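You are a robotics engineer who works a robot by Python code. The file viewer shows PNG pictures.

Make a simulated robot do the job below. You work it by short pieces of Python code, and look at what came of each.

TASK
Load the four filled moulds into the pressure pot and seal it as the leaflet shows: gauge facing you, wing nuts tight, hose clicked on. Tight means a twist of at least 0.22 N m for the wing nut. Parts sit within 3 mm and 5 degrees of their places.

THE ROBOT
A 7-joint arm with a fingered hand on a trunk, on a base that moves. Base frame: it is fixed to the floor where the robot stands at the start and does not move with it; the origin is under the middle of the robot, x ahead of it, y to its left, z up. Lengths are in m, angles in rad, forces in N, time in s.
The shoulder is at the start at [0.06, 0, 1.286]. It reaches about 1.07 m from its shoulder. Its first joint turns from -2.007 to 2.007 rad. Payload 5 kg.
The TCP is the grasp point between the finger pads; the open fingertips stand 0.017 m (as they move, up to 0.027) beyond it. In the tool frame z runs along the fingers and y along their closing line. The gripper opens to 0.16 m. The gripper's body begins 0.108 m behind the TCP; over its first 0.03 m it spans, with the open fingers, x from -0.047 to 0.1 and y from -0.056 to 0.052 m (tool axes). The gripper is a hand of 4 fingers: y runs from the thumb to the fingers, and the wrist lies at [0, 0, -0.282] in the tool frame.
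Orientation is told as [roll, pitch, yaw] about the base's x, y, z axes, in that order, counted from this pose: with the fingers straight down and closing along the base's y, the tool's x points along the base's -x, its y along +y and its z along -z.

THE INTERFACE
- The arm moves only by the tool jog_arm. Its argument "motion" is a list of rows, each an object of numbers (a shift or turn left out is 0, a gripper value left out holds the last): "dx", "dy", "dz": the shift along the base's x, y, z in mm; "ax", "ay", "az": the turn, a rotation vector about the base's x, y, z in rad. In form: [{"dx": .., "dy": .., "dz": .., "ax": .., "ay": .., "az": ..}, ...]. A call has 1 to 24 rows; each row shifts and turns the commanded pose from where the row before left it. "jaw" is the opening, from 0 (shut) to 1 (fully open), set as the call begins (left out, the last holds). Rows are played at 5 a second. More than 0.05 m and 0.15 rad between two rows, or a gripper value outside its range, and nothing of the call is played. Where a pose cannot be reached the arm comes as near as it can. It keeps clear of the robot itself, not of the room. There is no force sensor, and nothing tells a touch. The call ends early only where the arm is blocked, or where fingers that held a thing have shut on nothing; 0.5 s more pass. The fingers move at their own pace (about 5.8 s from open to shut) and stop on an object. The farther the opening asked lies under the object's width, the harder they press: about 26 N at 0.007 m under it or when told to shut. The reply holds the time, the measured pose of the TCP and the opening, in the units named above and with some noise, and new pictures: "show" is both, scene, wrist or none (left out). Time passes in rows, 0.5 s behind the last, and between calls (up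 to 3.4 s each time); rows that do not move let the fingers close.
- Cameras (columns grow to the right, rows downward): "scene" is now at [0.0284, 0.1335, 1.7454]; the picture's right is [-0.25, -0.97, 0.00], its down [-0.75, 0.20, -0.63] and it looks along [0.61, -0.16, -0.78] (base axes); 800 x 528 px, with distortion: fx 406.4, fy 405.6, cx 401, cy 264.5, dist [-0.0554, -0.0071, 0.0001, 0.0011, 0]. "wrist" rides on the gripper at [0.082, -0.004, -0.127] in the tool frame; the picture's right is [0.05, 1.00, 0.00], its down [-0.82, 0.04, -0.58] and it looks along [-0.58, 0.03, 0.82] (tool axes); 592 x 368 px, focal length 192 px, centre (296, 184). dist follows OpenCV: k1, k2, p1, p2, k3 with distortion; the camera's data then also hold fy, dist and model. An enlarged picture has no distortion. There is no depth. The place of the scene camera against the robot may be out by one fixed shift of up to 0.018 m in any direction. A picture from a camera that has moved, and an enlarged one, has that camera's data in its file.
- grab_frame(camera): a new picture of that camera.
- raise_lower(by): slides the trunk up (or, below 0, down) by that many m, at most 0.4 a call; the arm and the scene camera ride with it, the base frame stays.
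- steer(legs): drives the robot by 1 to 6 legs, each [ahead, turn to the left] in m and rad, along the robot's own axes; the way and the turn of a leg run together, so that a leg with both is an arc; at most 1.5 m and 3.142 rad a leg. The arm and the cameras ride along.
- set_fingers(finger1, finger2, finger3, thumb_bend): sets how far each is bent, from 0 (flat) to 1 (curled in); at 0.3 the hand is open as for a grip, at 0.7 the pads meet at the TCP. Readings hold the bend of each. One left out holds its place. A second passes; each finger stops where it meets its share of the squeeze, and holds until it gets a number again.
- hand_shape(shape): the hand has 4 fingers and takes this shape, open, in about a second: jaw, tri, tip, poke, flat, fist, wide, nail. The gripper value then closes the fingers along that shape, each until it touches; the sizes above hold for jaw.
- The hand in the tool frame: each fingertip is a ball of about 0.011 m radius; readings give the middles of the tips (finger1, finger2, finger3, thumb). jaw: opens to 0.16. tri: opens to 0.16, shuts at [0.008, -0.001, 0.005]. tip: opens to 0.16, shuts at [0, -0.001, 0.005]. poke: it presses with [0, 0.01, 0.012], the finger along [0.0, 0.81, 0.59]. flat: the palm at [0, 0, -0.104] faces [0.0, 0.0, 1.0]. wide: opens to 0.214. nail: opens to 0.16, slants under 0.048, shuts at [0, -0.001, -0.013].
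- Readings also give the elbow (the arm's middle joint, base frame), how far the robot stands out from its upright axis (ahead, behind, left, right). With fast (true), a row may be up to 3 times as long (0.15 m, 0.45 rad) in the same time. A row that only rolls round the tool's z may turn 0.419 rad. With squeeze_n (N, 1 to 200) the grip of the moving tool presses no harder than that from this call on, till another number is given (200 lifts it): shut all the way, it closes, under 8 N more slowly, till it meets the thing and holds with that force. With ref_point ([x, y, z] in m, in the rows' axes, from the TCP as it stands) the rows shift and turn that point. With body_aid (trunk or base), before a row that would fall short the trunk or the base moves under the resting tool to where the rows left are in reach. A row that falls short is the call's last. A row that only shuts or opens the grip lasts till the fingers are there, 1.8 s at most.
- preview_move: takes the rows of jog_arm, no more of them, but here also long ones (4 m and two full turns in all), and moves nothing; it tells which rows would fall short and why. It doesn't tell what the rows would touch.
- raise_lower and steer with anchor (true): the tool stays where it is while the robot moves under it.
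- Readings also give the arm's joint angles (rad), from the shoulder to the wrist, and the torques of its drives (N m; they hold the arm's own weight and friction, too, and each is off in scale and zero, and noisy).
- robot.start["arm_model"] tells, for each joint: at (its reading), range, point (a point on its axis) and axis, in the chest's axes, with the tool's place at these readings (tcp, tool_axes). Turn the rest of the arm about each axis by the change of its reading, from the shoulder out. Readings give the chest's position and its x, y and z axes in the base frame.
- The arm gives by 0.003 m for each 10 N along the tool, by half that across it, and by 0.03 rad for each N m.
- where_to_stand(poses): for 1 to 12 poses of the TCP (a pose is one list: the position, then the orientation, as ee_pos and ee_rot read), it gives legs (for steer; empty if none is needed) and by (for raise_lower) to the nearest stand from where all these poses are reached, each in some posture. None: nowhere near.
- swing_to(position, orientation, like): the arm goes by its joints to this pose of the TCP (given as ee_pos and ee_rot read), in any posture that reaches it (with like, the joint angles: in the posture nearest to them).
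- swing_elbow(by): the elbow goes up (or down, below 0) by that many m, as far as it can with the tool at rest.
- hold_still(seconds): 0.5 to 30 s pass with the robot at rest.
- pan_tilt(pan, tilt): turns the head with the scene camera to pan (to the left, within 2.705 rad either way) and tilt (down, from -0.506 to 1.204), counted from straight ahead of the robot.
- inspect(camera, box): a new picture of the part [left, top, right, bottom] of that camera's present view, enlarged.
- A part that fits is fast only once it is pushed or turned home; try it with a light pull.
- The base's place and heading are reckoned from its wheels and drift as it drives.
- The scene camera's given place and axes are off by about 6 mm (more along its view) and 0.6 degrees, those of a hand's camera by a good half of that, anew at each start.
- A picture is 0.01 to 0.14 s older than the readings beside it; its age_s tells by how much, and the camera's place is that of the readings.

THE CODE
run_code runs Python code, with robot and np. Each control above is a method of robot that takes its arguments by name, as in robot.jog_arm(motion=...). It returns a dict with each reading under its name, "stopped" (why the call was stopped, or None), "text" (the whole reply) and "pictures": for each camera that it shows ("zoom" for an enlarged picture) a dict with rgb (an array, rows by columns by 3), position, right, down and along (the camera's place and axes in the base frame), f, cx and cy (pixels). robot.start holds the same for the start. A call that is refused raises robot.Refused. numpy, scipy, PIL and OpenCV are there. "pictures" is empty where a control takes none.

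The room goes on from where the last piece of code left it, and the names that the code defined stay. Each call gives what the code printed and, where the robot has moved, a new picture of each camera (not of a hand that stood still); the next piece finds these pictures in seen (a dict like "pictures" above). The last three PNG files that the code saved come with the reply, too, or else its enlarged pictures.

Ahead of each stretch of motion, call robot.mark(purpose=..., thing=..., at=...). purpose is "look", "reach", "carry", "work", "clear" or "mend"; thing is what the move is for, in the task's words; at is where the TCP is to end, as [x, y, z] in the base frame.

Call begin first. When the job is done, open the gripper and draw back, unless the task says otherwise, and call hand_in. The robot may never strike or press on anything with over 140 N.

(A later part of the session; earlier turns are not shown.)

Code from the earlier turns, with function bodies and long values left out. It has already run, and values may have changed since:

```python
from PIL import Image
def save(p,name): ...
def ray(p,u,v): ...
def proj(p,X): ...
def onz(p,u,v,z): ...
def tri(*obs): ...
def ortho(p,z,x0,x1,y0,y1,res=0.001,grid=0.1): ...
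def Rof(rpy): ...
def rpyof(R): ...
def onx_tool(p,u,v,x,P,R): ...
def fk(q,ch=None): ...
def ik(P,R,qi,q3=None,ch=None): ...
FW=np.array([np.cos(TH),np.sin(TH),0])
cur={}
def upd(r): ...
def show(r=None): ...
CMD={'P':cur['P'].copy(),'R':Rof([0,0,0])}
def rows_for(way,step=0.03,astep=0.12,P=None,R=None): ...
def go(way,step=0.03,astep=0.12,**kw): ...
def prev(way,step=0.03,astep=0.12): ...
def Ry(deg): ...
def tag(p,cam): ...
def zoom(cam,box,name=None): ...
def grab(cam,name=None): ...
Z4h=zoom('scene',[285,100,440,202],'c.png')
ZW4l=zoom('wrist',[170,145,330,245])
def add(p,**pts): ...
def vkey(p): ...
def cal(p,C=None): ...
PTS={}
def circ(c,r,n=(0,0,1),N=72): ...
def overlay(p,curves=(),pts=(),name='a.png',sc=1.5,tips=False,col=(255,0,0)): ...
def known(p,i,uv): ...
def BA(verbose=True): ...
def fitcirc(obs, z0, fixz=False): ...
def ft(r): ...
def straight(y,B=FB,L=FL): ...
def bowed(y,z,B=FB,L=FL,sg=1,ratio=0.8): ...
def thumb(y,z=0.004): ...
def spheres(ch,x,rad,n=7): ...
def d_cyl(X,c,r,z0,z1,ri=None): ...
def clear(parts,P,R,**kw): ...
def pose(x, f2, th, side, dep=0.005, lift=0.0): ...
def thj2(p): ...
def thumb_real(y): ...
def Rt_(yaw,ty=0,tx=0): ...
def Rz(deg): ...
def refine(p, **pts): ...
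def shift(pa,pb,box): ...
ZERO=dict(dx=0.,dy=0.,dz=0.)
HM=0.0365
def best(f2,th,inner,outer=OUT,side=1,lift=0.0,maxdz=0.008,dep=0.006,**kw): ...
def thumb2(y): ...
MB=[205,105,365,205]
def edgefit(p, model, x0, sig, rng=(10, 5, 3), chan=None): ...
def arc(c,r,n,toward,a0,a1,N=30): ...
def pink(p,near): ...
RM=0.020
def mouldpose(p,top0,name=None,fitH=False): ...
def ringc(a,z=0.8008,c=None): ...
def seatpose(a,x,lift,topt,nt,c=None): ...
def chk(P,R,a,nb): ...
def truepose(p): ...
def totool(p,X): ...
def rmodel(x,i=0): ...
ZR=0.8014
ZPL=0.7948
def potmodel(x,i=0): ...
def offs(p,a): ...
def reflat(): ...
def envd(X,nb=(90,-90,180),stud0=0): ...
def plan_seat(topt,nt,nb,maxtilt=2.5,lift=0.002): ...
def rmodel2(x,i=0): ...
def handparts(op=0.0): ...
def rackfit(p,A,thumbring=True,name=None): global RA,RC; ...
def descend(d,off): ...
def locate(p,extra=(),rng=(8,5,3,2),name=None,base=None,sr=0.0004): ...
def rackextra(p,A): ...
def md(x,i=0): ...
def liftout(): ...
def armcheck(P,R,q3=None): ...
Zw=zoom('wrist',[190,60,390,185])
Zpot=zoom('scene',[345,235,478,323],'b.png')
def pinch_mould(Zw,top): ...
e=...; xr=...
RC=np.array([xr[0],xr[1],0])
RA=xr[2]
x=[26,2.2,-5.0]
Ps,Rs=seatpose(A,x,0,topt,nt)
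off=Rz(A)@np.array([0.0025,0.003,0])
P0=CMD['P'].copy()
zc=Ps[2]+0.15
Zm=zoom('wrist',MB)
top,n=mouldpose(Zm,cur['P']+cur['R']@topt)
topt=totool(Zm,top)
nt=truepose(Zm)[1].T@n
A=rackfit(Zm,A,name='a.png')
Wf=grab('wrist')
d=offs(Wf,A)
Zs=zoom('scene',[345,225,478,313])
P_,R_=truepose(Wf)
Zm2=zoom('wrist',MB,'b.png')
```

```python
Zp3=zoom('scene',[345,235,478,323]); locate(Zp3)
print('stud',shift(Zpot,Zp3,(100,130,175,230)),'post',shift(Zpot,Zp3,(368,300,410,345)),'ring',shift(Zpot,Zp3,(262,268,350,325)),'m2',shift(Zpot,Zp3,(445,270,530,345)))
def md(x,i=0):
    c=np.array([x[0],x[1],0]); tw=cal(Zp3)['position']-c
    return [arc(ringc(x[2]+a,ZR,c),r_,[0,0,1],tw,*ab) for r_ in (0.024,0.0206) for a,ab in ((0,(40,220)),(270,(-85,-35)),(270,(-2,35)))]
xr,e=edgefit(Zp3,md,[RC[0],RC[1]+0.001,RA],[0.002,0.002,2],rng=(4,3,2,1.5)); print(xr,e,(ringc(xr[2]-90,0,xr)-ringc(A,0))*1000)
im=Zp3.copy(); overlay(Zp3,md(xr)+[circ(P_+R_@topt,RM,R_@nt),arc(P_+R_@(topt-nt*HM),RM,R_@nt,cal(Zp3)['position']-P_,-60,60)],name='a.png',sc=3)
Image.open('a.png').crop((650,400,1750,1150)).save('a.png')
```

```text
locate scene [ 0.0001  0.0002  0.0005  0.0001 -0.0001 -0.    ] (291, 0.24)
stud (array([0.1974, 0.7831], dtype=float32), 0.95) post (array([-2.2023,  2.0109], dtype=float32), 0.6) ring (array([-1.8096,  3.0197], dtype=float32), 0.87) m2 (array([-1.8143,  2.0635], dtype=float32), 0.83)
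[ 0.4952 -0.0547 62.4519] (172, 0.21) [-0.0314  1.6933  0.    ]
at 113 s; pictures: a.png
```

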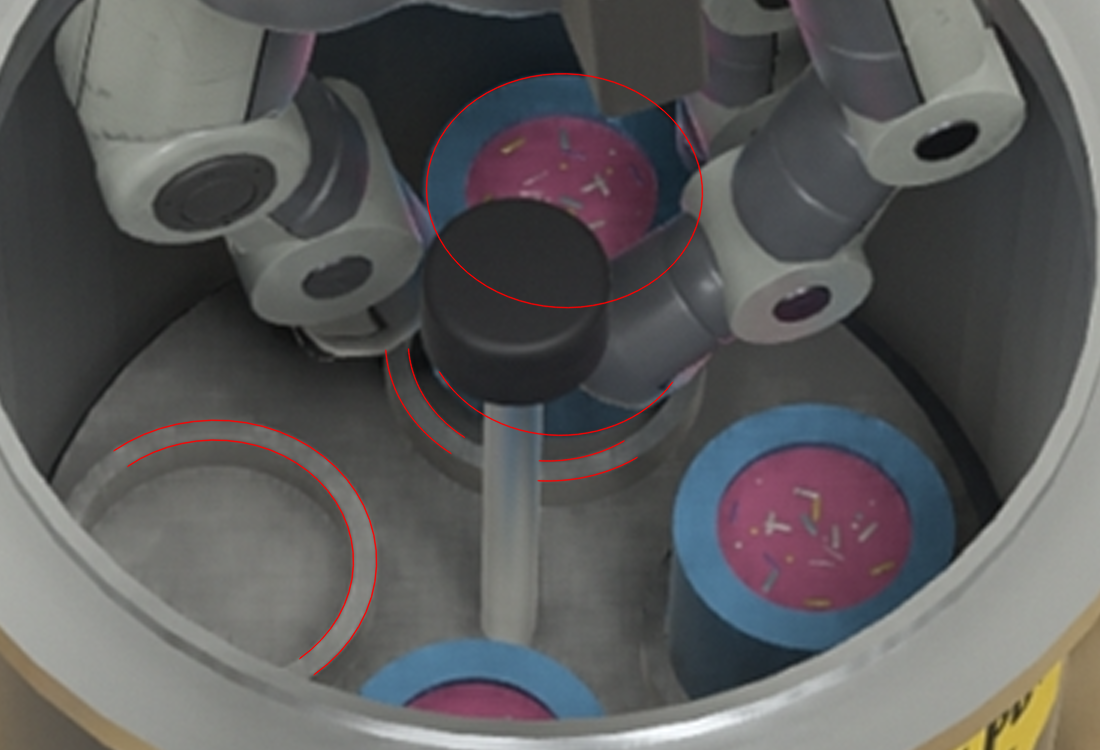

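```python
RC=np.array([xr[0],xr[1],0]); RA=xr[2]; A=RA-90
r=go([(CMD['P']+[-0.0013,0.0022,-0.001],None)])
Wf=grab('wrist'); locate(Wf); d=offs(Wf,A)
Zp3=zoom('scene',[345,235,478,323]); locate(Zp3); P_,R_=truepose(Wf)
overlay(Zp3,md(xr)+[circ(P_+R_@topt,RM,R_@nt),arc(P_+R_@(topt-nt*HM),RM,R_@nt,cal(Zp3)['position']-P_,-60,60)],name='a.png',sc=3)
Image.open('a.png').crop((650,400,1750,1150)).save('a.png')
```

```text
t 113.3 P [ 0.5331 -0.0729  0.8474] rpy [  5.2   2.1 178.3] w 0.1092 stopped None
 q [ 0.241  0.906  0.155  1.984 -0.88   0.337  2.138] tau [ -3.11 -24.14   2.18  -3.87  -0.07  -0.13  -0.02] bend [0.3, 0.55, 0.74, 0.7] tips [[0.0303, 0.0903, 0.0073], [-0.0004, 0.0308, 0.0202], [-0.0299, 0.0015, 0.0015], [-0.0003, -0.0302, 0.0125]] chest [0.0001, -0.0, 1.2874]
 err mm [-0.4748 -0.9707 -0.1577] deg [-0.21  0.09  0.16]
locate wrist [ 0.0005  0.0003  0.0009 -0.0001  0.0059 -0.0003] (287, 0.45)
true-cmd [-0.3503 -1.3236 -0.5007] bottom [ 0.5338 -0.075   0.8029] to ring mm [ 0.2509  0.0215 -1.497 ]
locate scene [ 0.      0.0002  0.0004  0.0001 -0.0001 -0.0001] (281, 0.24)
at 113 s; pictures: scene, wrist, a.png
```

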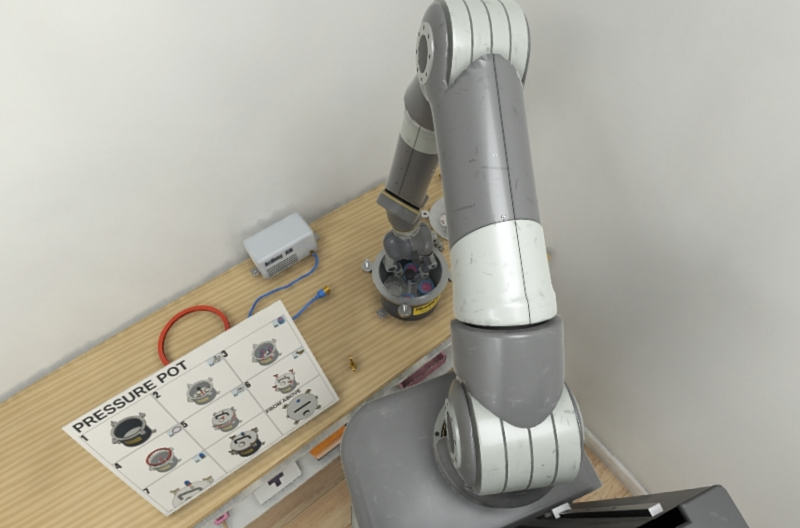

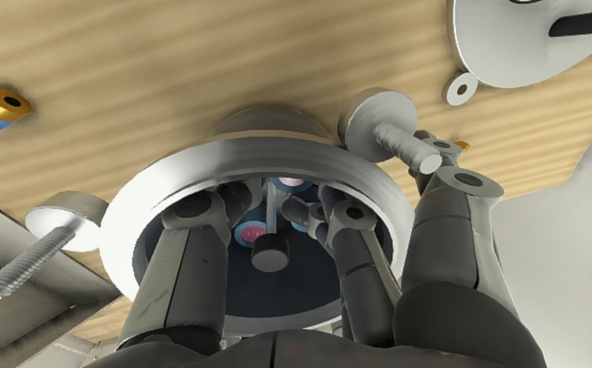

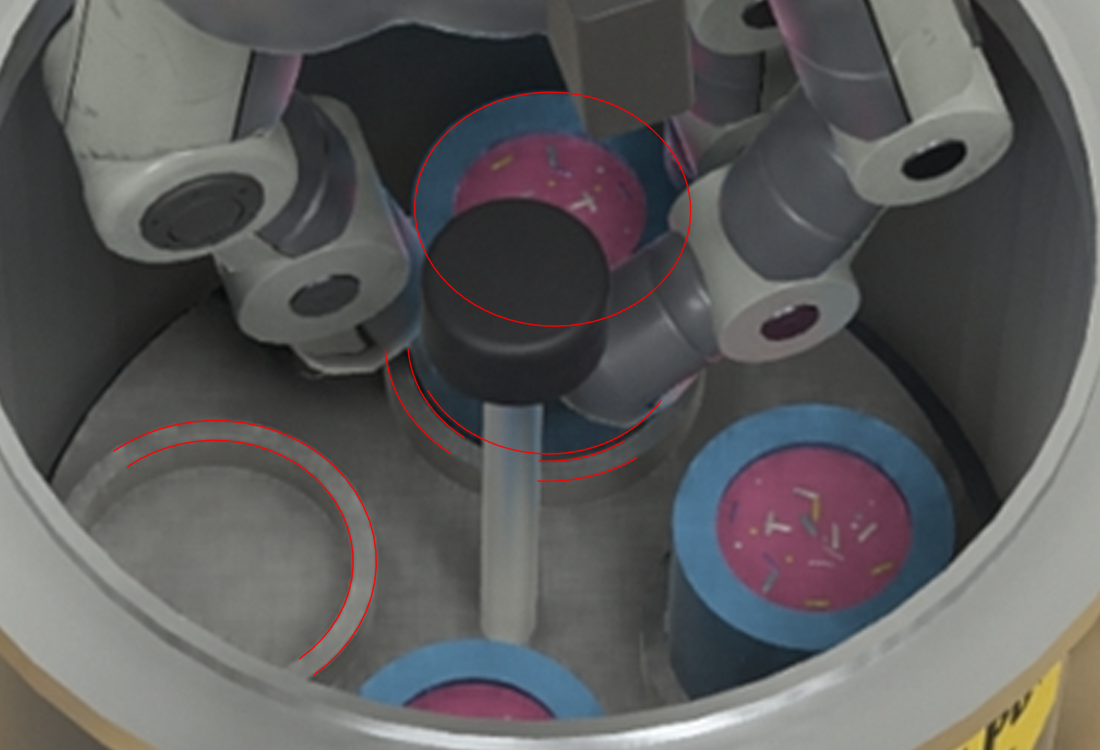

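```python
P0=CMD['P']+[0.0003,0,0]
r=go([(P0+[0,0,-0.0055],None,0.002),(P0+[-0.0008,-0.0028,-0.0068],None,0.002)],squeeze_n=1.5)
Wf=grab('wrist'); locate(Wf); d=offs(Wf,A)
Zp3=zoom('scene',[345,235,478,323]); locate(Zp3); P_,R_=truepose(Wf)
xr,e=edgefit(Zp3,md,[RC[0],RC[1]-0.001,RA],[0.002,0.002,2],rng=(4,3,2,1.5)); print(xr,e)
overlay(Zp3,md(xr)+[circ(P_+R_@topt,RM,R_@nt)],name='a.png',sc=3)
Image.open('a.png').crop((650,400,1750,1150)).save('a.png')
```

```text
t 114.5 P [ 0.5329 -0.0759  0.8399] rpy [  5.    2.2 178.4] w 0.1098 stopped None
 q [ 0.234  0.923  0.143  1.977 -0.88   0.321  2.145] tau [ -2.69 -23.4    1.89  -4.18  -0.12  -0.01  -0.04] bend [0.3, 0.55, 0.74, 0.7] tips [[0.0303, 0.0903, 0.0073], [-0.0003, 0.0284, 0.0199], [-0.0299, 0.0015, 0.0015], [-0.0002, -0.0306, 0.0127]] chest [0.0001, 0.0002, 1.2874]
 err mm [-0.1748 -1.1707 -0.8577] deg [-0.04 -0.03  0.28]
locate wrist [-0.0002  0.0007  0.0005 -0.      0.0043 -0.    ] (230, 0.28)
true-cmd [-0.1702 -0.7267 -1.1294] bottom [ 0.5336 -0.0773  0.7955] to ring mm [0.4422 2.2827 5.9276]
locate scene [ 0.      0.0001  0.0004  0.0001 -0.0001  0.    ] (288, 0.22)
[ 0.4952 -0.0551 62.3049] (146, 0.25)
at 114 s; pictures: scene, wrist, a.png
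```

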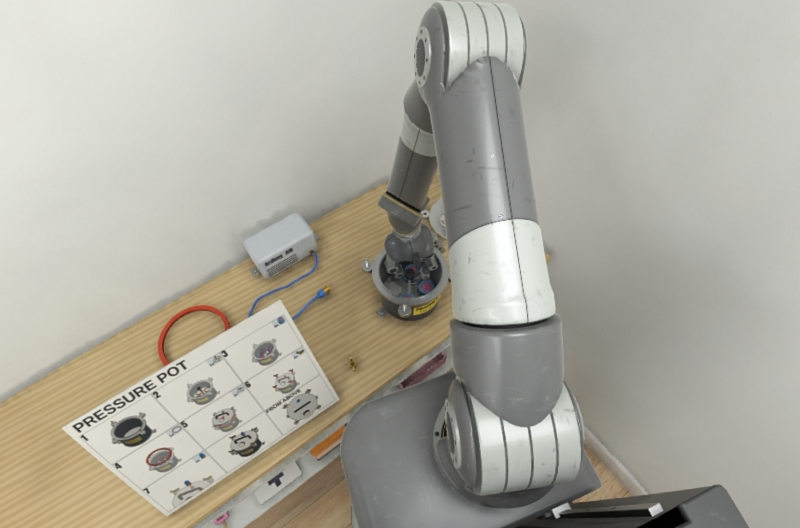

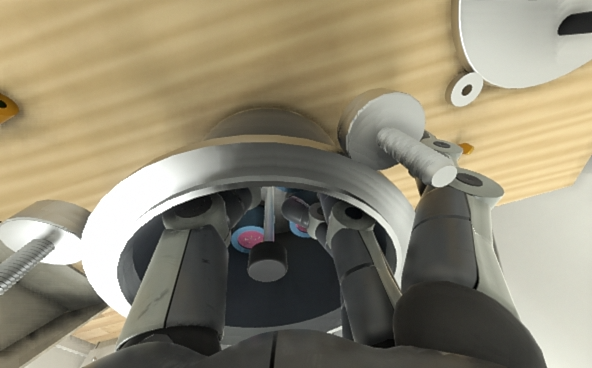

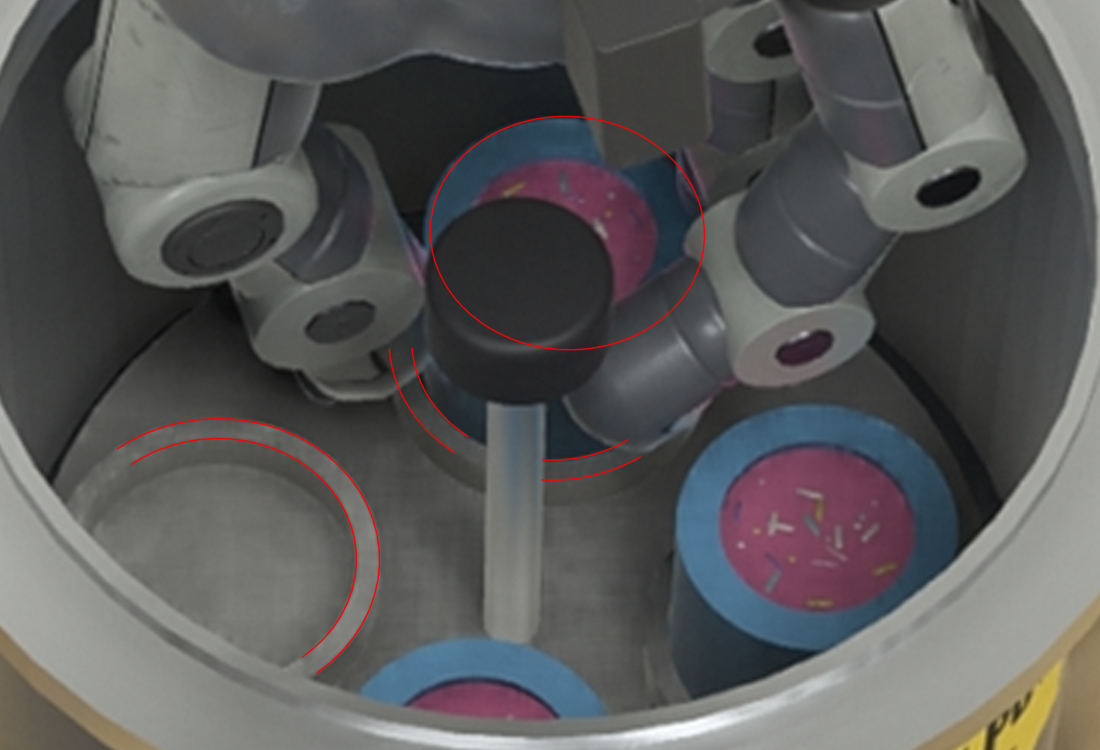

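```python
RC=np.array([xr[0],xr[1],0]); RA=xr[2]
robot.mark(purpose='clear',thing='mould',at=(CMD['P']+[0,0,0.135]).tolist())
ft(robot.set_fingers(thumb_bend=0.3))
assert cur['fingertips'][1][1]-cur['fingertips'][3][1]>0.063
def liftout():
    P0=CMD['P'].copy(); ex=CMD['R'][:,0]*[1,1,0]; ey=CMD['R'][:,1]*[1,1,0]
    return go([(P0+0.001*ey+[0,0,0.003],None),(P0+0.003*ex+[0,0,0.015],None,0.012),(P0-0.002*ey+0.0055*ex+[0,0,0.028],None,0.014),(P0-0.002*ey+0.0055*ex+[0,0,0.075],None,0.025),(P0+0.004*ex+[0,0,0.135],None,0.03)])
r=liftout()
Zw=zoom('wrist',[170,70,370,195],'a.png')
Rg=Rt_(-135,2,-2); m=np.array([*PTS['M4'][:2],0.8204-0.0068]); MT=np.array([0,0.016-0.0302,0.0165]); Pg=m-Rg@MT+[0,0,0.0008]
armcheck(Pg,Rg,0.4); print('finger1 tip',Pg+Rg@np.array([0.03,0.09,0.007]))
for yw in (-100,-115): print(yw,Pg+Rt_(yw,2,-2)@np.array([0.03,0.10,0.007]),(Pg+Rt_(yw,2,-2)@np.array([0.03,0.10,0.007]))@FW)
print('back corner',tri((cal(ZW4l),507,368),(cal(Z4h),758,290)))
```

```text
115.7 fingers 0.1172 [0.3, 0.56, 0.74, 0.68] [[0.0303, 0.0903, 0.0073], [-0.0002, 0.0275, 0.0206], [-0.0299, 0.0015, 0.0015], [-0.0006, -0.0379, 0.0143]] None
t 118.1 P [ 0.5368 -0.0767  0.9741] rpy [  5.3   2.2 178.2] w 0.1337 stopped None
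 q [ 0.412  0.63   0.353  2.061 -0.775  0.597  1.873] tau [ -2.67 -20.3    4.77  -6.44  -0.02  -0.09  -0.16] bend [0.3, 0.56, 0.74, 0.64] tips [[0.0303, 0.0903, 0.0073], [-0.0002, 0.027, 0.0198], [-0.0299, 0.0015, 0.0015], [0.0003, -0.0552, 0.0138]] chest [0.0002, 0.0001, 1.2872]
 err mm [-0.2697 -1.8406 -1.6577] deg [-0.27 -0.03  0.1 ]
ik [ 0.35  1.45  0.4   0.76 -0.78  1.11  0.46] 0.0 elbow [ 0.4301 -0.1213  1.297 ] lat -0.23 wrist lat -0.348 fwd 0.712
finger1 tip [ 0.8774 -0.1917  0.8286]
-100 [ 0.8963 -0.137   0.8289] 0.8291024842124043
-115 [ 0.8959 -0.1643  0.8289] 0.8215943496998555
back corner (array([ 0.9718, -0.3173,  0.7745]), [0.0008, 0.0008])
at 118 s; pictures: scene, wrist, a.png
```

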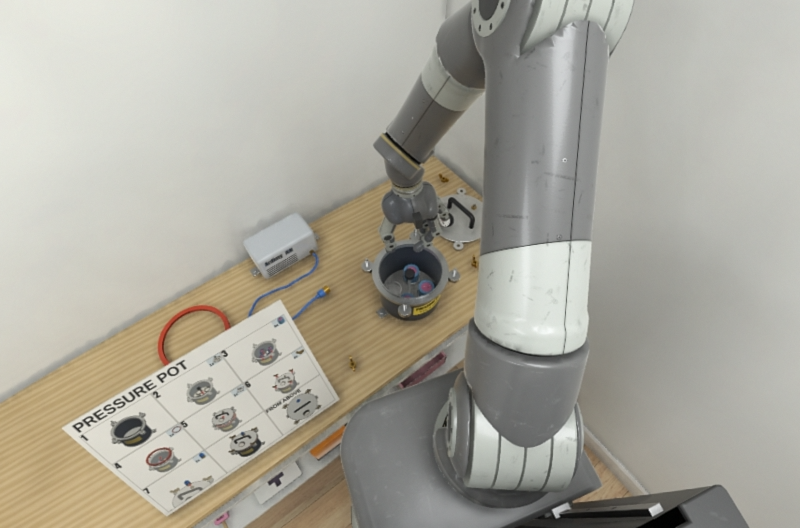

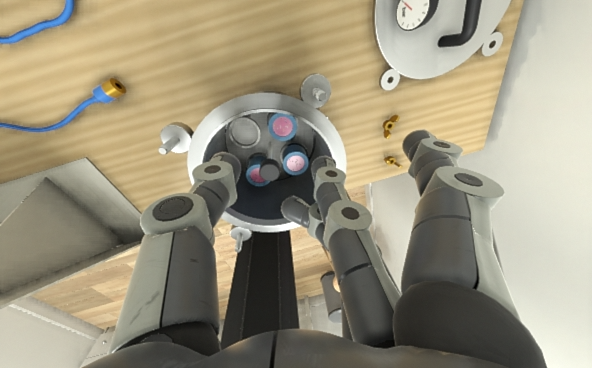

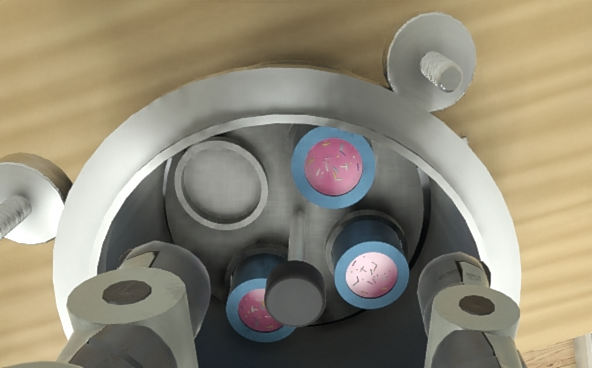

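```python
robot.mark(purpose='reach',thing='mould',at=Pg.tolist())
r=go([((0.575,-0.085,0.98),Rt_(-175,2,-4),0.03)],squeeze_n=200)
reflat()
ey=Rg[:,1]*[1,1,0]
r=go([((0.71,-0.115,0.965),Rt_(-148,2,-2),0.026),(Pg+[-0.01,0.003,0.085],Rt_(-137,2,-2),0.022),(Pg+0.003*ey+[0,0,0.04],Rg,0.015)])
Zw=zoom('wrist',[190,60,390,185]); top,n=mouldpose(Zw,m+[0,0,0.007],'a.png',True); print(PTS['M4'])
Zpot=zoom('scene',[345,235,478,323],'b.png')
```

```text
t 118.9 P [ 0.5735 -0.0851  0.978 ] rpy [   4.2    1.8 -175. ] w 0.1687 stopped None
 q [ 0.463  0.689  0.403  1.934 -0.77   0.686  1.662] tau [ -3.24 -22.76   4.89  -6.65  -0.17  -0.26  -0.15] bend [0.3, 0.56, 0.74, 0.31] tips [[0.0303, 0.0903, 0.0073], [-0.0002, 0.027, 0.0198], [-0.0299, 0.0015, 0.0015], [0.0, -0.091, 0.0059]] chest [0.0004, 0.0001, 1.2872]
 err mm [-1.5 -0.1 -2. ] deg [-0.2   0.15  0.01]
119.8 flat 0.0002 [0.64, 0.55, 0.64, 0.22] [[0.0302, 0.0124, 0.0177], [0.0, 0.0304, 0.02], [-0.0308, 0.012, 0.0187], [0.0005, 0.0118, 0.008]] None
121.1 fingers 0.0746 [0.54, 0.61, 0.57, 0.3] [[0.0296, 0.0363, 0.0168], [0.0, 0.0154, 0.0183], [-0.0303, 0.0299, 0.0174], [-0.0002, -0.0478, 0.017]] None
t 124.8 P [ 0.7933 -0.1506  0.8722] rpy [   2.     1.9 -135.1] w 0.174 stopped None
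 q [ 0.407  1.389  0.515  0.815 -0.916  1.175  0.487] tau [ -3.21 -32.91   6.43  -8.59   0.01  -0.21  -0.13] bend [0.3, 0.61, 0.74, 0.3] tips [[0.0306, 0.0914, 0.0053], [0.0, 0.0154, 0.0183], [-0.0301, 0.0016, 0.0001], [0.0, -0.0955, 0.0031]] chest [-0.0007, 0.0002, 1.286]
 err mm [-1.1962  0.7617  0.8248] deg [-0.04  0.03 -0.1 ]
mould top [ 0.7847 -0.1391  0.8203] tilt deg [ 0. -0.] H 0.0367 (99, 0.02) tool [-0.0002 -0.017   0.0512] [ 0.034   0.035  -0.9988]
[ 0.7832 -0.1392  0.8204]
at 125 s; pictures: scene, wrist, a.png, b.png
```

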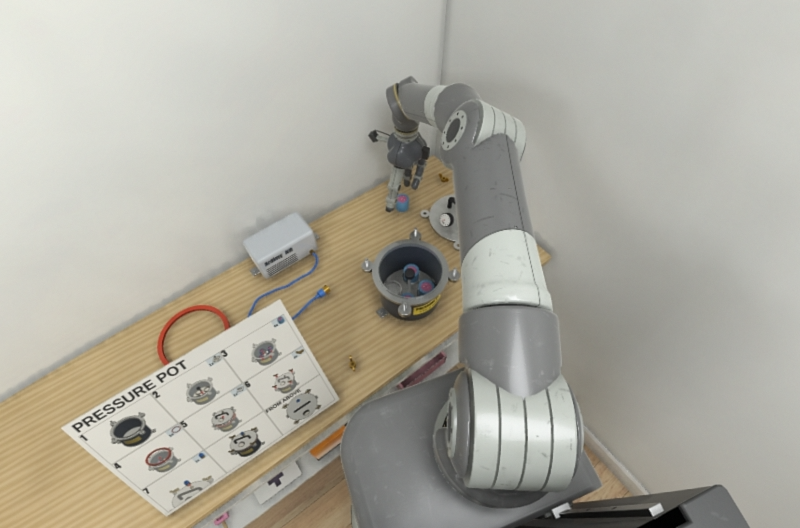

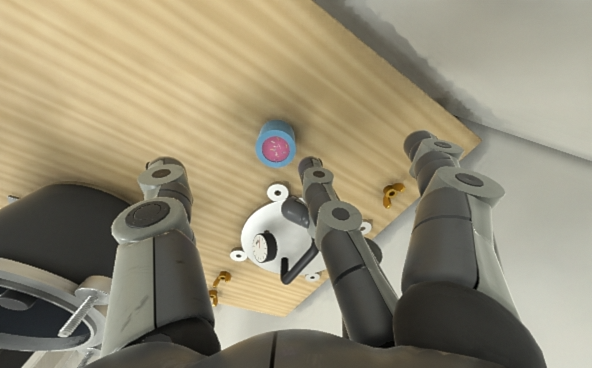

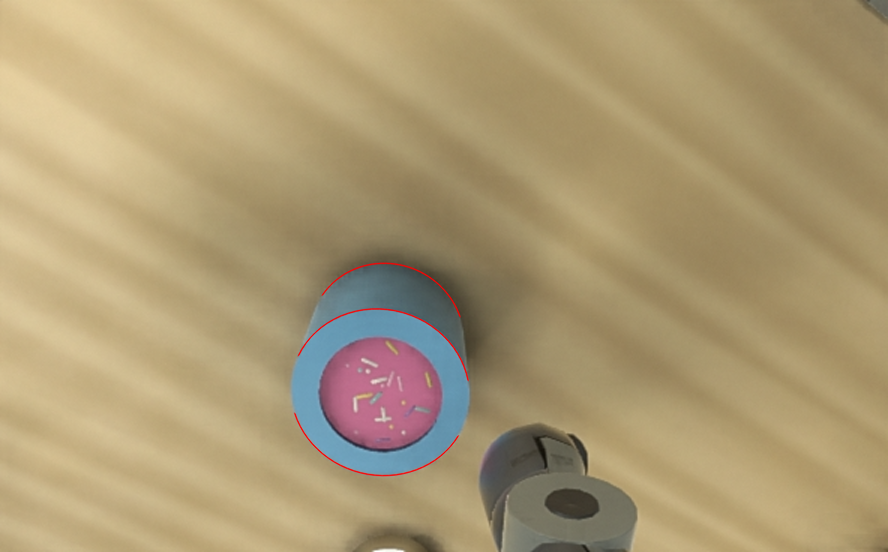

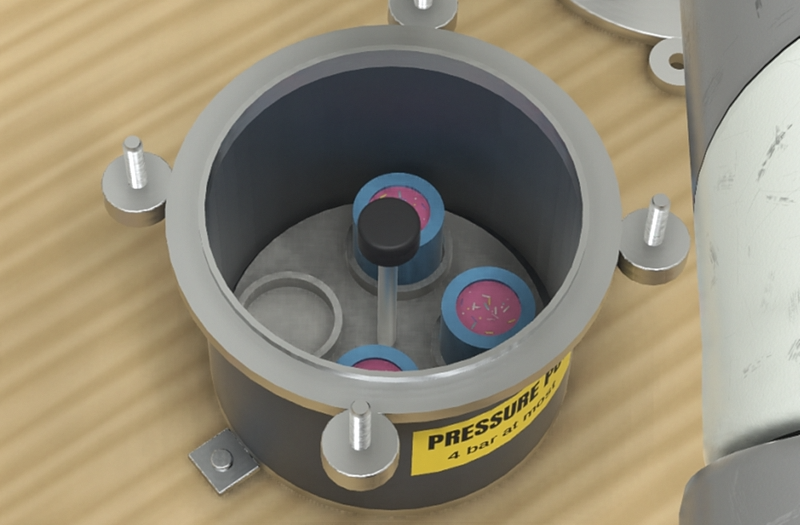

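```python
ZN4=zoom('wrist',[345,160,445,222])
topt,nt=pinch_mould(Zw,top)
Zp3=Zpot; locate(Zpot); xr,e=edgefit(Zpot,md,[RC[0],RC[1],RA],[0.002,0.002,2],rng=(4,3,2,1.5)); print(xr,e); RC=np.array([xr[0],xr[1],0]); RA=xr[2]
x=plan_seat(topt,nt,(90,-90,180),lift=0.002)
```

```text
t 126.3 P [ 0.7956 -0.149   0.8283] rpy [   1.9    1.9 -135. ] w 0.1755 stopped None
 q [ 0.379  1.485  0.501  0.719 -0.906  1.157  0.469] tau [ -2.74 -33.78   5.49  -9.03  -0.02  -0.34   0.05] bend [0.3, 0.61, 0.74, 0.3] tips [[0.0306, 0.0914, 0.0053], [0.0, 0.0154, 0.0183], [-0.0301, 0.0016, 0.0001], [0.0, -0.0969, 0.0017]] chest [-0.0006, 0.0002, 1.286]
 err mm [ 0.943   1.1336 -1.0515] deg [ 0.04  0.11 -0.04]
mould top [ 0.7832 -0.1398  0.8196] tilt deg [0. 0.] H 0.0367 (99, 0.24) tool [-0.0017 -0.0159  0.008 ] [ 0.034   0.033  -0.9989]
corr [-0.002  -0.0016 -0.0008]
127.6 fingers 0.1599 [0.3, 0.61, 0.74, 0.31] [[0.0306, 0.0914, 0.0053], [0.0, 0.0154, 0.0183], [-0.0301, 0.0016, 0.0001], [-0.0003, -0.0807, 0.0095]] None
t 130.0 P [ 0.7941 -0.1494  0.8295] rpy [   2.     1.9 -135.1] w 0.1195 stopped None
 q [ 0.387  1.473  0.501  0.747 -0.906  1.143  0.482] tau [ -3.39 -33.04   5.8   -9.35  -0.08  -0.26  -0.06] bend [0.3, 0.6, 0.74, 0.68] tips [[0.0306, 0.0914, 0.0053], [-0.0004, 0.019, 0.0187], [-0.0301, 0.0016, 0.0001], [0.0005, -0.0396, 0.0136]] chest [-0.0007, 0.0002, 1.286]
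mould top [ 0.788  -0.1429  0.821 ] tilt deg [ 1.5 -1.7] H 0.0365 (98, 0.18) tool [ 0.0007 -0.0086  0.0086] [ 0.0299  0.0741 -0.9968]
locate scene [ 0.0001  0.0001  0.0003  0.0001 -0.0001 -0.0001] (387, 0.23)
[ 0.4951 -0.0548 62.2717] (175, 0.24)
phi,ty,tx [15.4  0.7 -5.1] tilt 1.5
0.002 [('tho-wall', 1.9), ('in-wall', 2.0), ('tho-nb90', 2.2), ('in-flange', 2.5)]
0.02 [('tho-wall', 2.3), ('th-wall', 3.6), ('f2-wall', 3.9), ('tho-flange', 3.9)]
0.035 [('tho-wall', 1.4), ('in-knob', 2.0), ('tho-flange', 2.7), ('th-wall', 3.2)]
0.045 [('in-knob', 2.0), ('tho-wall', 3.5), ('f2-wall', 4.4), ('tho-flange', 4.7)]
0.06 [('f2-wall', 5.1), ('f2-flange', 5.9), ('tho-wall', 6.3), ('in-knob', 6.5)]
at 130 s; pictures: scene, wrist, a.png
```

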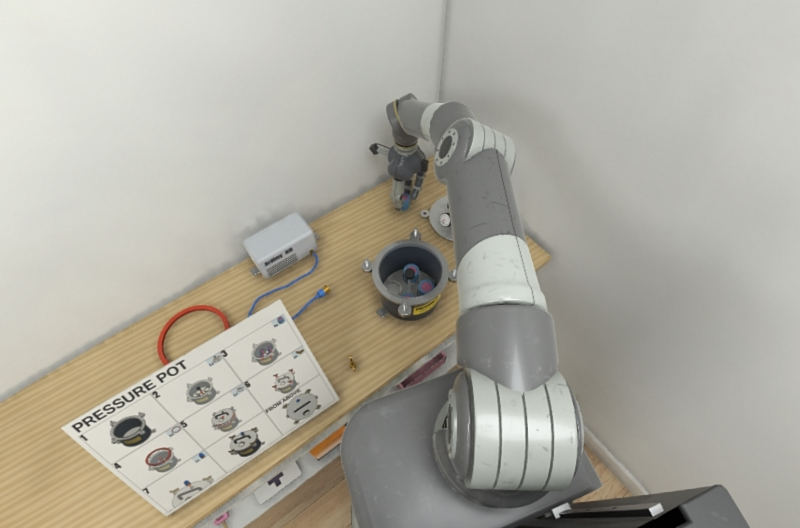

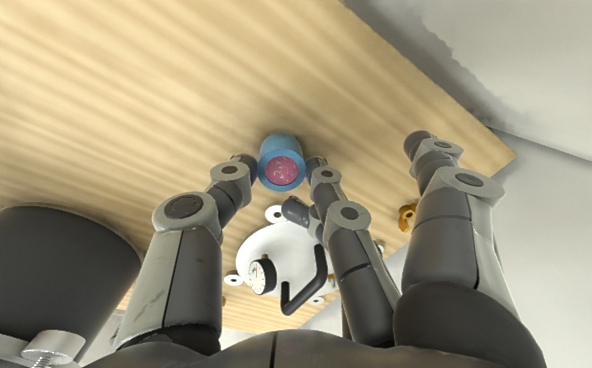

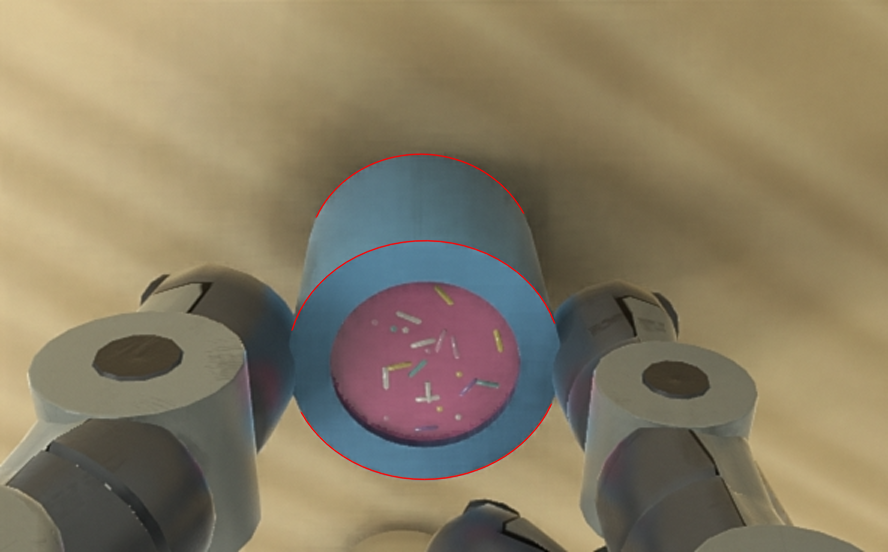

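```python
A=RA; x=[15.5,1.0,-4.7]
Ps,Rs=seatpose(A,x,0,topt,nt); off=Rz(A)@np.array([0.0045,0.0015,0])
for l in (0.03,0.045,0.06): print([c for c in chk(Ps+off+[0,0,l],Rs,A,(90,-90,180)) if not c[0].startswith('tho')])
robot.mark(purpose='carry',thing='mould',at=Ps.tolist())
P0=CMD['P'].copy(); zc=Ps[2]+0.158
r=go([(P0+[0,0,0.012],None,0.006),(P0+[-0.02,0.01,0.08],Rt_(-132,2,-4.3),0.024),((0.71,-0.10,zc-0.01),Rt_(-122,1.5,-4.3),0.03,0.14),((0.59,-0.035,zc),Rt_(-110,1.2,-4.5),0.03,0.147),(Ps+off+[0,0,0.135],Rs,0.022,0.145),(Ps+off+[0,0,0.12],None,0.01)])
Wf=grab('wrist'); locate(Wf); Zm=zoom('wrist',MB); Zs=zoom('scene',[335,215,495,325],'b.png')
top,n=mouldpose(Zm,cur['P']+cur['R']@topt); topt=totool(Zm,top); nt=truepose(Zm)[1].T@n
A=rackfit(Zm,A,False,name='a.png'); d=offs(Wf,A); print(off)
```

```text
[('f2-wall', -0.0), ('f2-flange', 0.5), ('th-wall', 2.2)]
[('f2-wall', 0.9), ('f2-flange', 1.4), ('in-knob', 5.5)]
[('f2-wall', 1.6), ('f2-flange', 2.4), ('th-wall', 8.4)]
t 134.4 P [ 0.5223 -0.0142  0.9596] rpy [   4.7    1.  -102.4] w 0.1193 stopped None
 q [ 0.569  0.693  0.614  2.145 -1.047  0.555  0.819] tau [ -3.12 -19.7    6.23  -5.33  -0.16  -0.31  -0.09] bend [0.3, 0.6, 0.74, 0.68] tips [[0.0306, 0.0914, 0.0053], [0.0, 0.0199, 0.0192], [-0.0301, 0.0016, 0.0001], [0.0005, -0.0396, 0.0136]] chest [-0.0012, 0.0002, 1.2861]
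 err mm [-1.2713 -1.0496 -0.9102] deg [-0.03  0.01 -0.16]
locate wrist [0.0003 0.0004 0.0005 0.     0.0001 0.0001] (348, 0.26)
mould top [ 0.5152 -0.0108  0.9514] tilt deg [-2.2  1.4] H 0.0365 (98, 0.23) tool [ 0.0008 -0.0089  0.008 ] [ 0.0324  0.0386 -0.9987]
rack [ 0.4953 -0.0555 62.1309] (96, 0.0) ring moved mm [ 0.2596 -0.7522  0.    ]
true-cmd [-0.5404 -0.3633 -0.439 ] bottom [ 0.5166 -0.0117  0.9149] to ring mm [  -0.8915   -5.0608 -113.5159]
[0.0008 0.0047 0.    ]
at 134 s; pictures: scene, wrist, b.png, a.png
```

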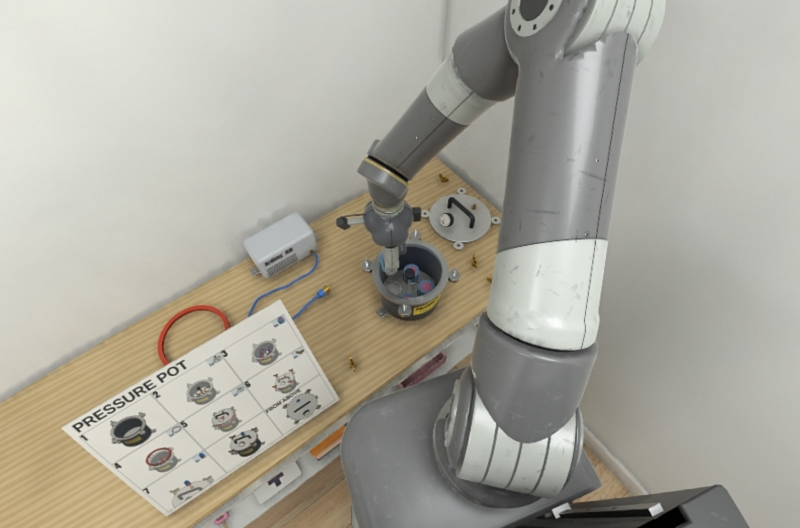

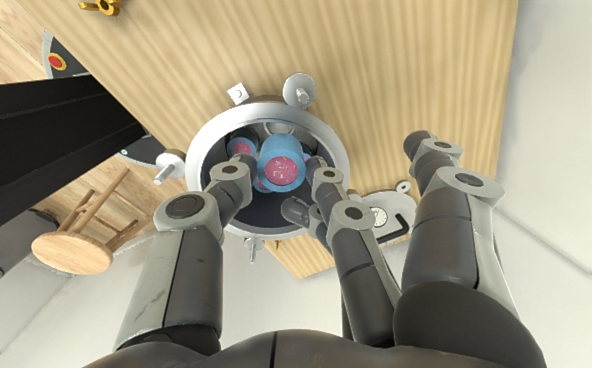

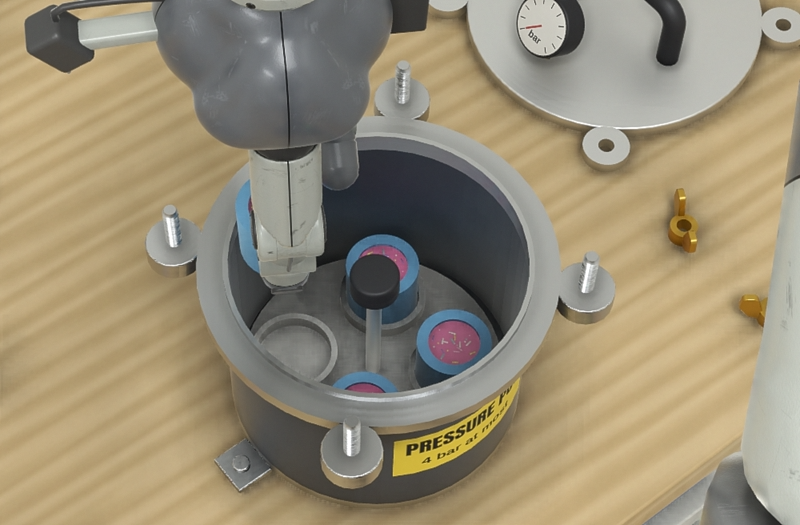

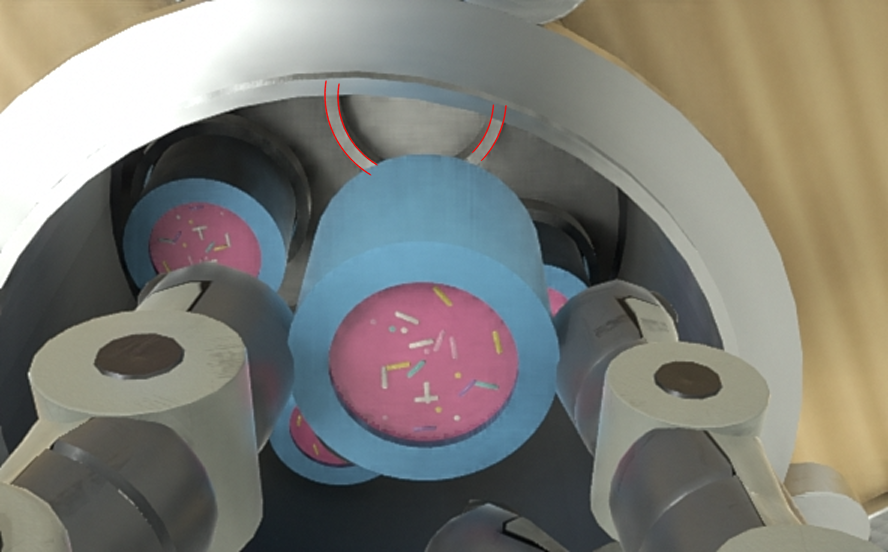

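```python
RC=np.array([0.4952,-0.0550,0]); RA=62.2; A=RA
x=[14.5,1.3,-3.4]; Ps,Rs=seatpose(A,x,0,topt,nt); off=Rz(A)@np.array([0.002,0.001,0]); T=Ps+[0.0003,0.0003,ZR-ZPL+0.0035]
for l,o in ((0.002,0),(0.03,1),(0.045,1),(0.06,1)): print(chk(Ps+off*o+[0,0,l],Rs,A,(90,-90,180)))
r=go([(T+off+[0,0,0.09],Rs,0.012),(T+off+[0,0,0.06],None,0.015),(T+off+[0,0,0.024],None,0.012),(T+[0,0,0.008],None,0.006),(T,None,0.003)])
Wf=grab('wrist'); locate(Wf); d=offs(Wf,A)
Zp3=zoom('scene',[345,235,478,323]); locate(Zp3); P_,R_=truepose(Wf)
print('stud',shift(Zpot,Zp3,(320,400,400,490)),'m2',shift(Zpot,Zp3,(445,270,530,345)))
overlay(Zp3,[circ(P_+R_@topt,RM,R_@nt),circ(ringc(A),0.024),circ(ringc(A+180,ZPL+HM),0.02)],name='a.png')
Zm2=zoom('wrist',MB,'b.png')
```

```text
[('in-wall', 0.1), ('in-flange', 0.7), ('f2-wall', 1.1), ('f2-flange', 1.7), ('tho-wall', 2.8)]
[('f2-wall', 1.6), ('f2-flange', 2.4), ('tho-wall', 3.4), ('in-knob', 4.3), ('tho-flange', 4.4)]
[('f2-wall', 2.7), ('in-knob', 3.0), ('f2-flange', 3.5), ('tho-wall', 5.8), ('tho-flange', 7.0)]
[('f2-wall', 3.8), ('f2-flange', 4.6), ('in-knob', 6.6), ('tho-wall', 8.1), ('tho-flange', 9.0)]
t 137.3 P [ 0.5226 -0.0194  0.8505] rpy [   4.     1.5 -103.6] w 0.1196 stopped None
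 q [ 0.384  0.915  0.367  2.063 -1.223  0.34   1.1  ] tau [ -4.38 -23.4    6.89  -6.2   -0.39  -1.32  -0.16] bend [0.3, 0.61, 0.74, 0.68] tips [[0.0306, 0.0914, 0.0053], [-0.0002, 0.0196, 0.0186], [-0.0301, 0.0016, 0.0001], [0.0005, -0.0396, 0.0136]] chest [-0.0017, -0.0001, 1.2859]
 err mm [-0.622  -1.0068  0.6097] deg [ 0.11 -0.6  -0.3 ]
locate wrist [-0.0003 -0.0003  0.0002 -0.0001  0.0002  0.0028] (279, 0.32)
true-cmd [-1.713  -1.1578  0.0597] bottom [ 0.5146 -0.017   0.8049] to ring mm [ 1.0093  0.7043 -3.5047]
locate scene [ 0.0001  0.0001  0.0003  0.0001 -0.0002  0.    ] (326, 0.25)
stud (array([-0.5918,  0.2061], dtype=float32), 0.81) m2 (array([-0.5638,  0.1828], dtype=float32), 0.97)
at 137 s; pictures: scene, wrist, a.png, b.png
```

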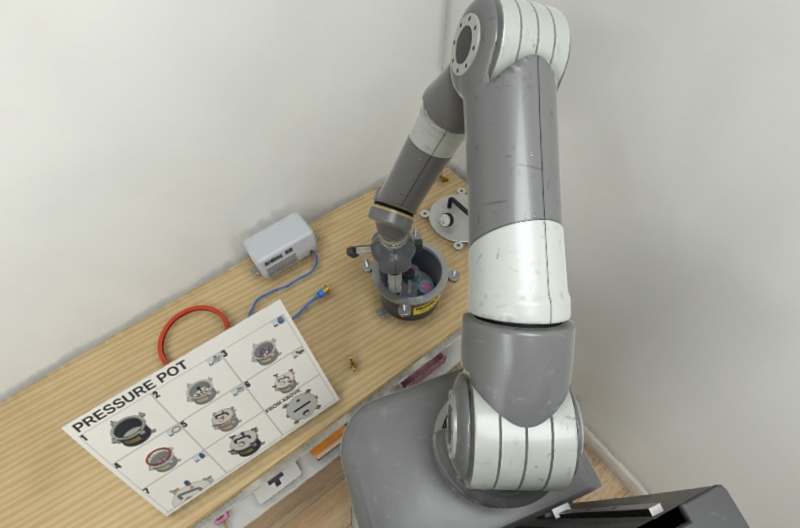

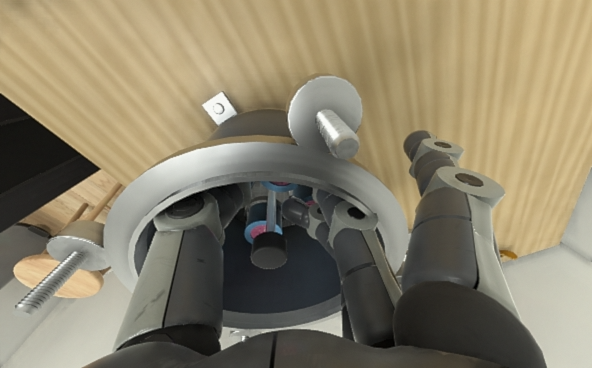

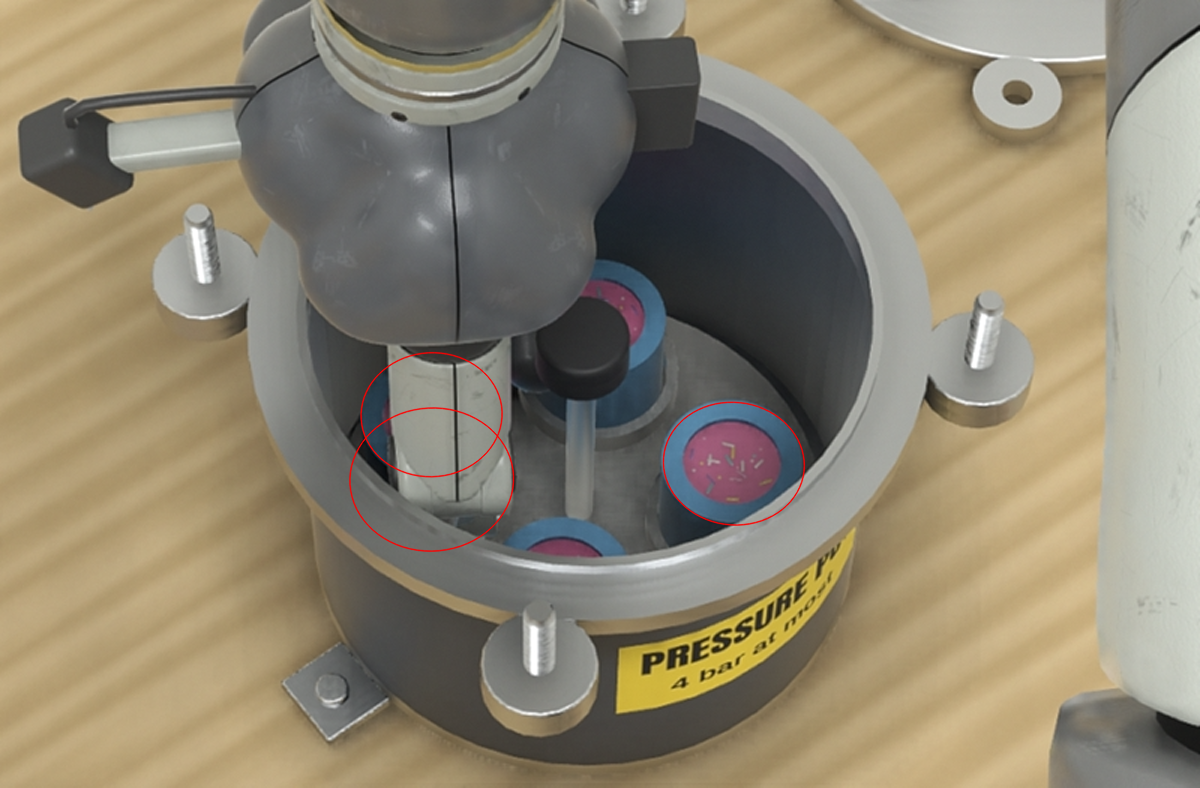

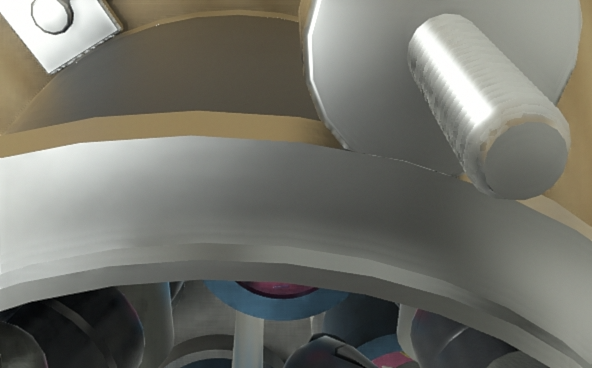

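```python
x=[16.0,1.5,-5.2]; Ps,Rs=seatpose(A,x,0,topt,nt); T=Ps+[0.0003,0.0005,ZR-ZPL+0.0035]
print(chk(Ps+[0,0,0.003],Rs,A,(90,-90,180)))
r=go([(T,Rs,0.003,0.02)])
Wf=grab('wrist'); locate(Wf); d=offs(Wf,A)
Zp3=zoom('scene',[345,235,478,323]); locate(Zp3); P_,R_=truepose(Wf)
print('stud',shift(Zpot,Zp3,(320,400,400,490)),'m2',shift(Zpot,Zp3,(445,270,530,345)))
Zm2=zoom('wrist',MB); overlay(Zm2,[circ(P_+R_@topt,RM,R_@nt)],name='b.png')
Zk=zoom('wrist',[190,175,360,281]); overlay(Zk,rackextra(Zk,A)[1:]+[circ([*RC[:2],0.8913],0.013),circ(ringc(A+180),0.024)],name='a.png')
```

```text
[('tho-wall', 2.0), ('in-wall', 2.2), ('tho-nb90', 2.2), ('in-flange', 2.7), ('tho-flange', 3.0)]
t 138.4 P [ 0.5227 -0.0189  0.8505] rpy [   5.3    1.9 -102. ] w 0.1195 stopped None
 q [ 0.347  0.897  0.323  2.084 -1.265  0.278  1.162] tau [ -4.4  -22.48   5.71  -5.25  -0.31  -1.05  -0.1 ] bend [0.3, 0.61, 0.74, 0.68] tips [[0.0306, 0.0914, 0.0053], [-0.0002, 0.0196, 0.0186], [-0.0301, 0.0016, 0.0001], [0.0005, -0.0396, 0.0136]] chest [-0.0014, -0.0002, 1.286]
 err mm [ 0.8371 -1.0291  0.3941] deg [ 0.36 -0.21 -0.25]
locate wrist [-0.0006  0.0003  0.0009 -0.0002  0.0001  0.0001] (286, 0.42)
true-cmd [-0.1177 -1.1348 -0.1401] bottom [ 0.5159 -0.0165  0.8048] to ring mm [-0.3079  0.2828 -3.3615]
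locate scene [ 0.      0.0001  0.0003  0.0001 -0.0002 -0.    ] (319, 0.27)
stud (array([-0.2764,  0.6844], dtype=float32), 0.8) m2 (array([-0.0846,  0.3616], dtype=float32), 0.96)
at 138 s; pictures: scene, wrist, b.png, a.png
```

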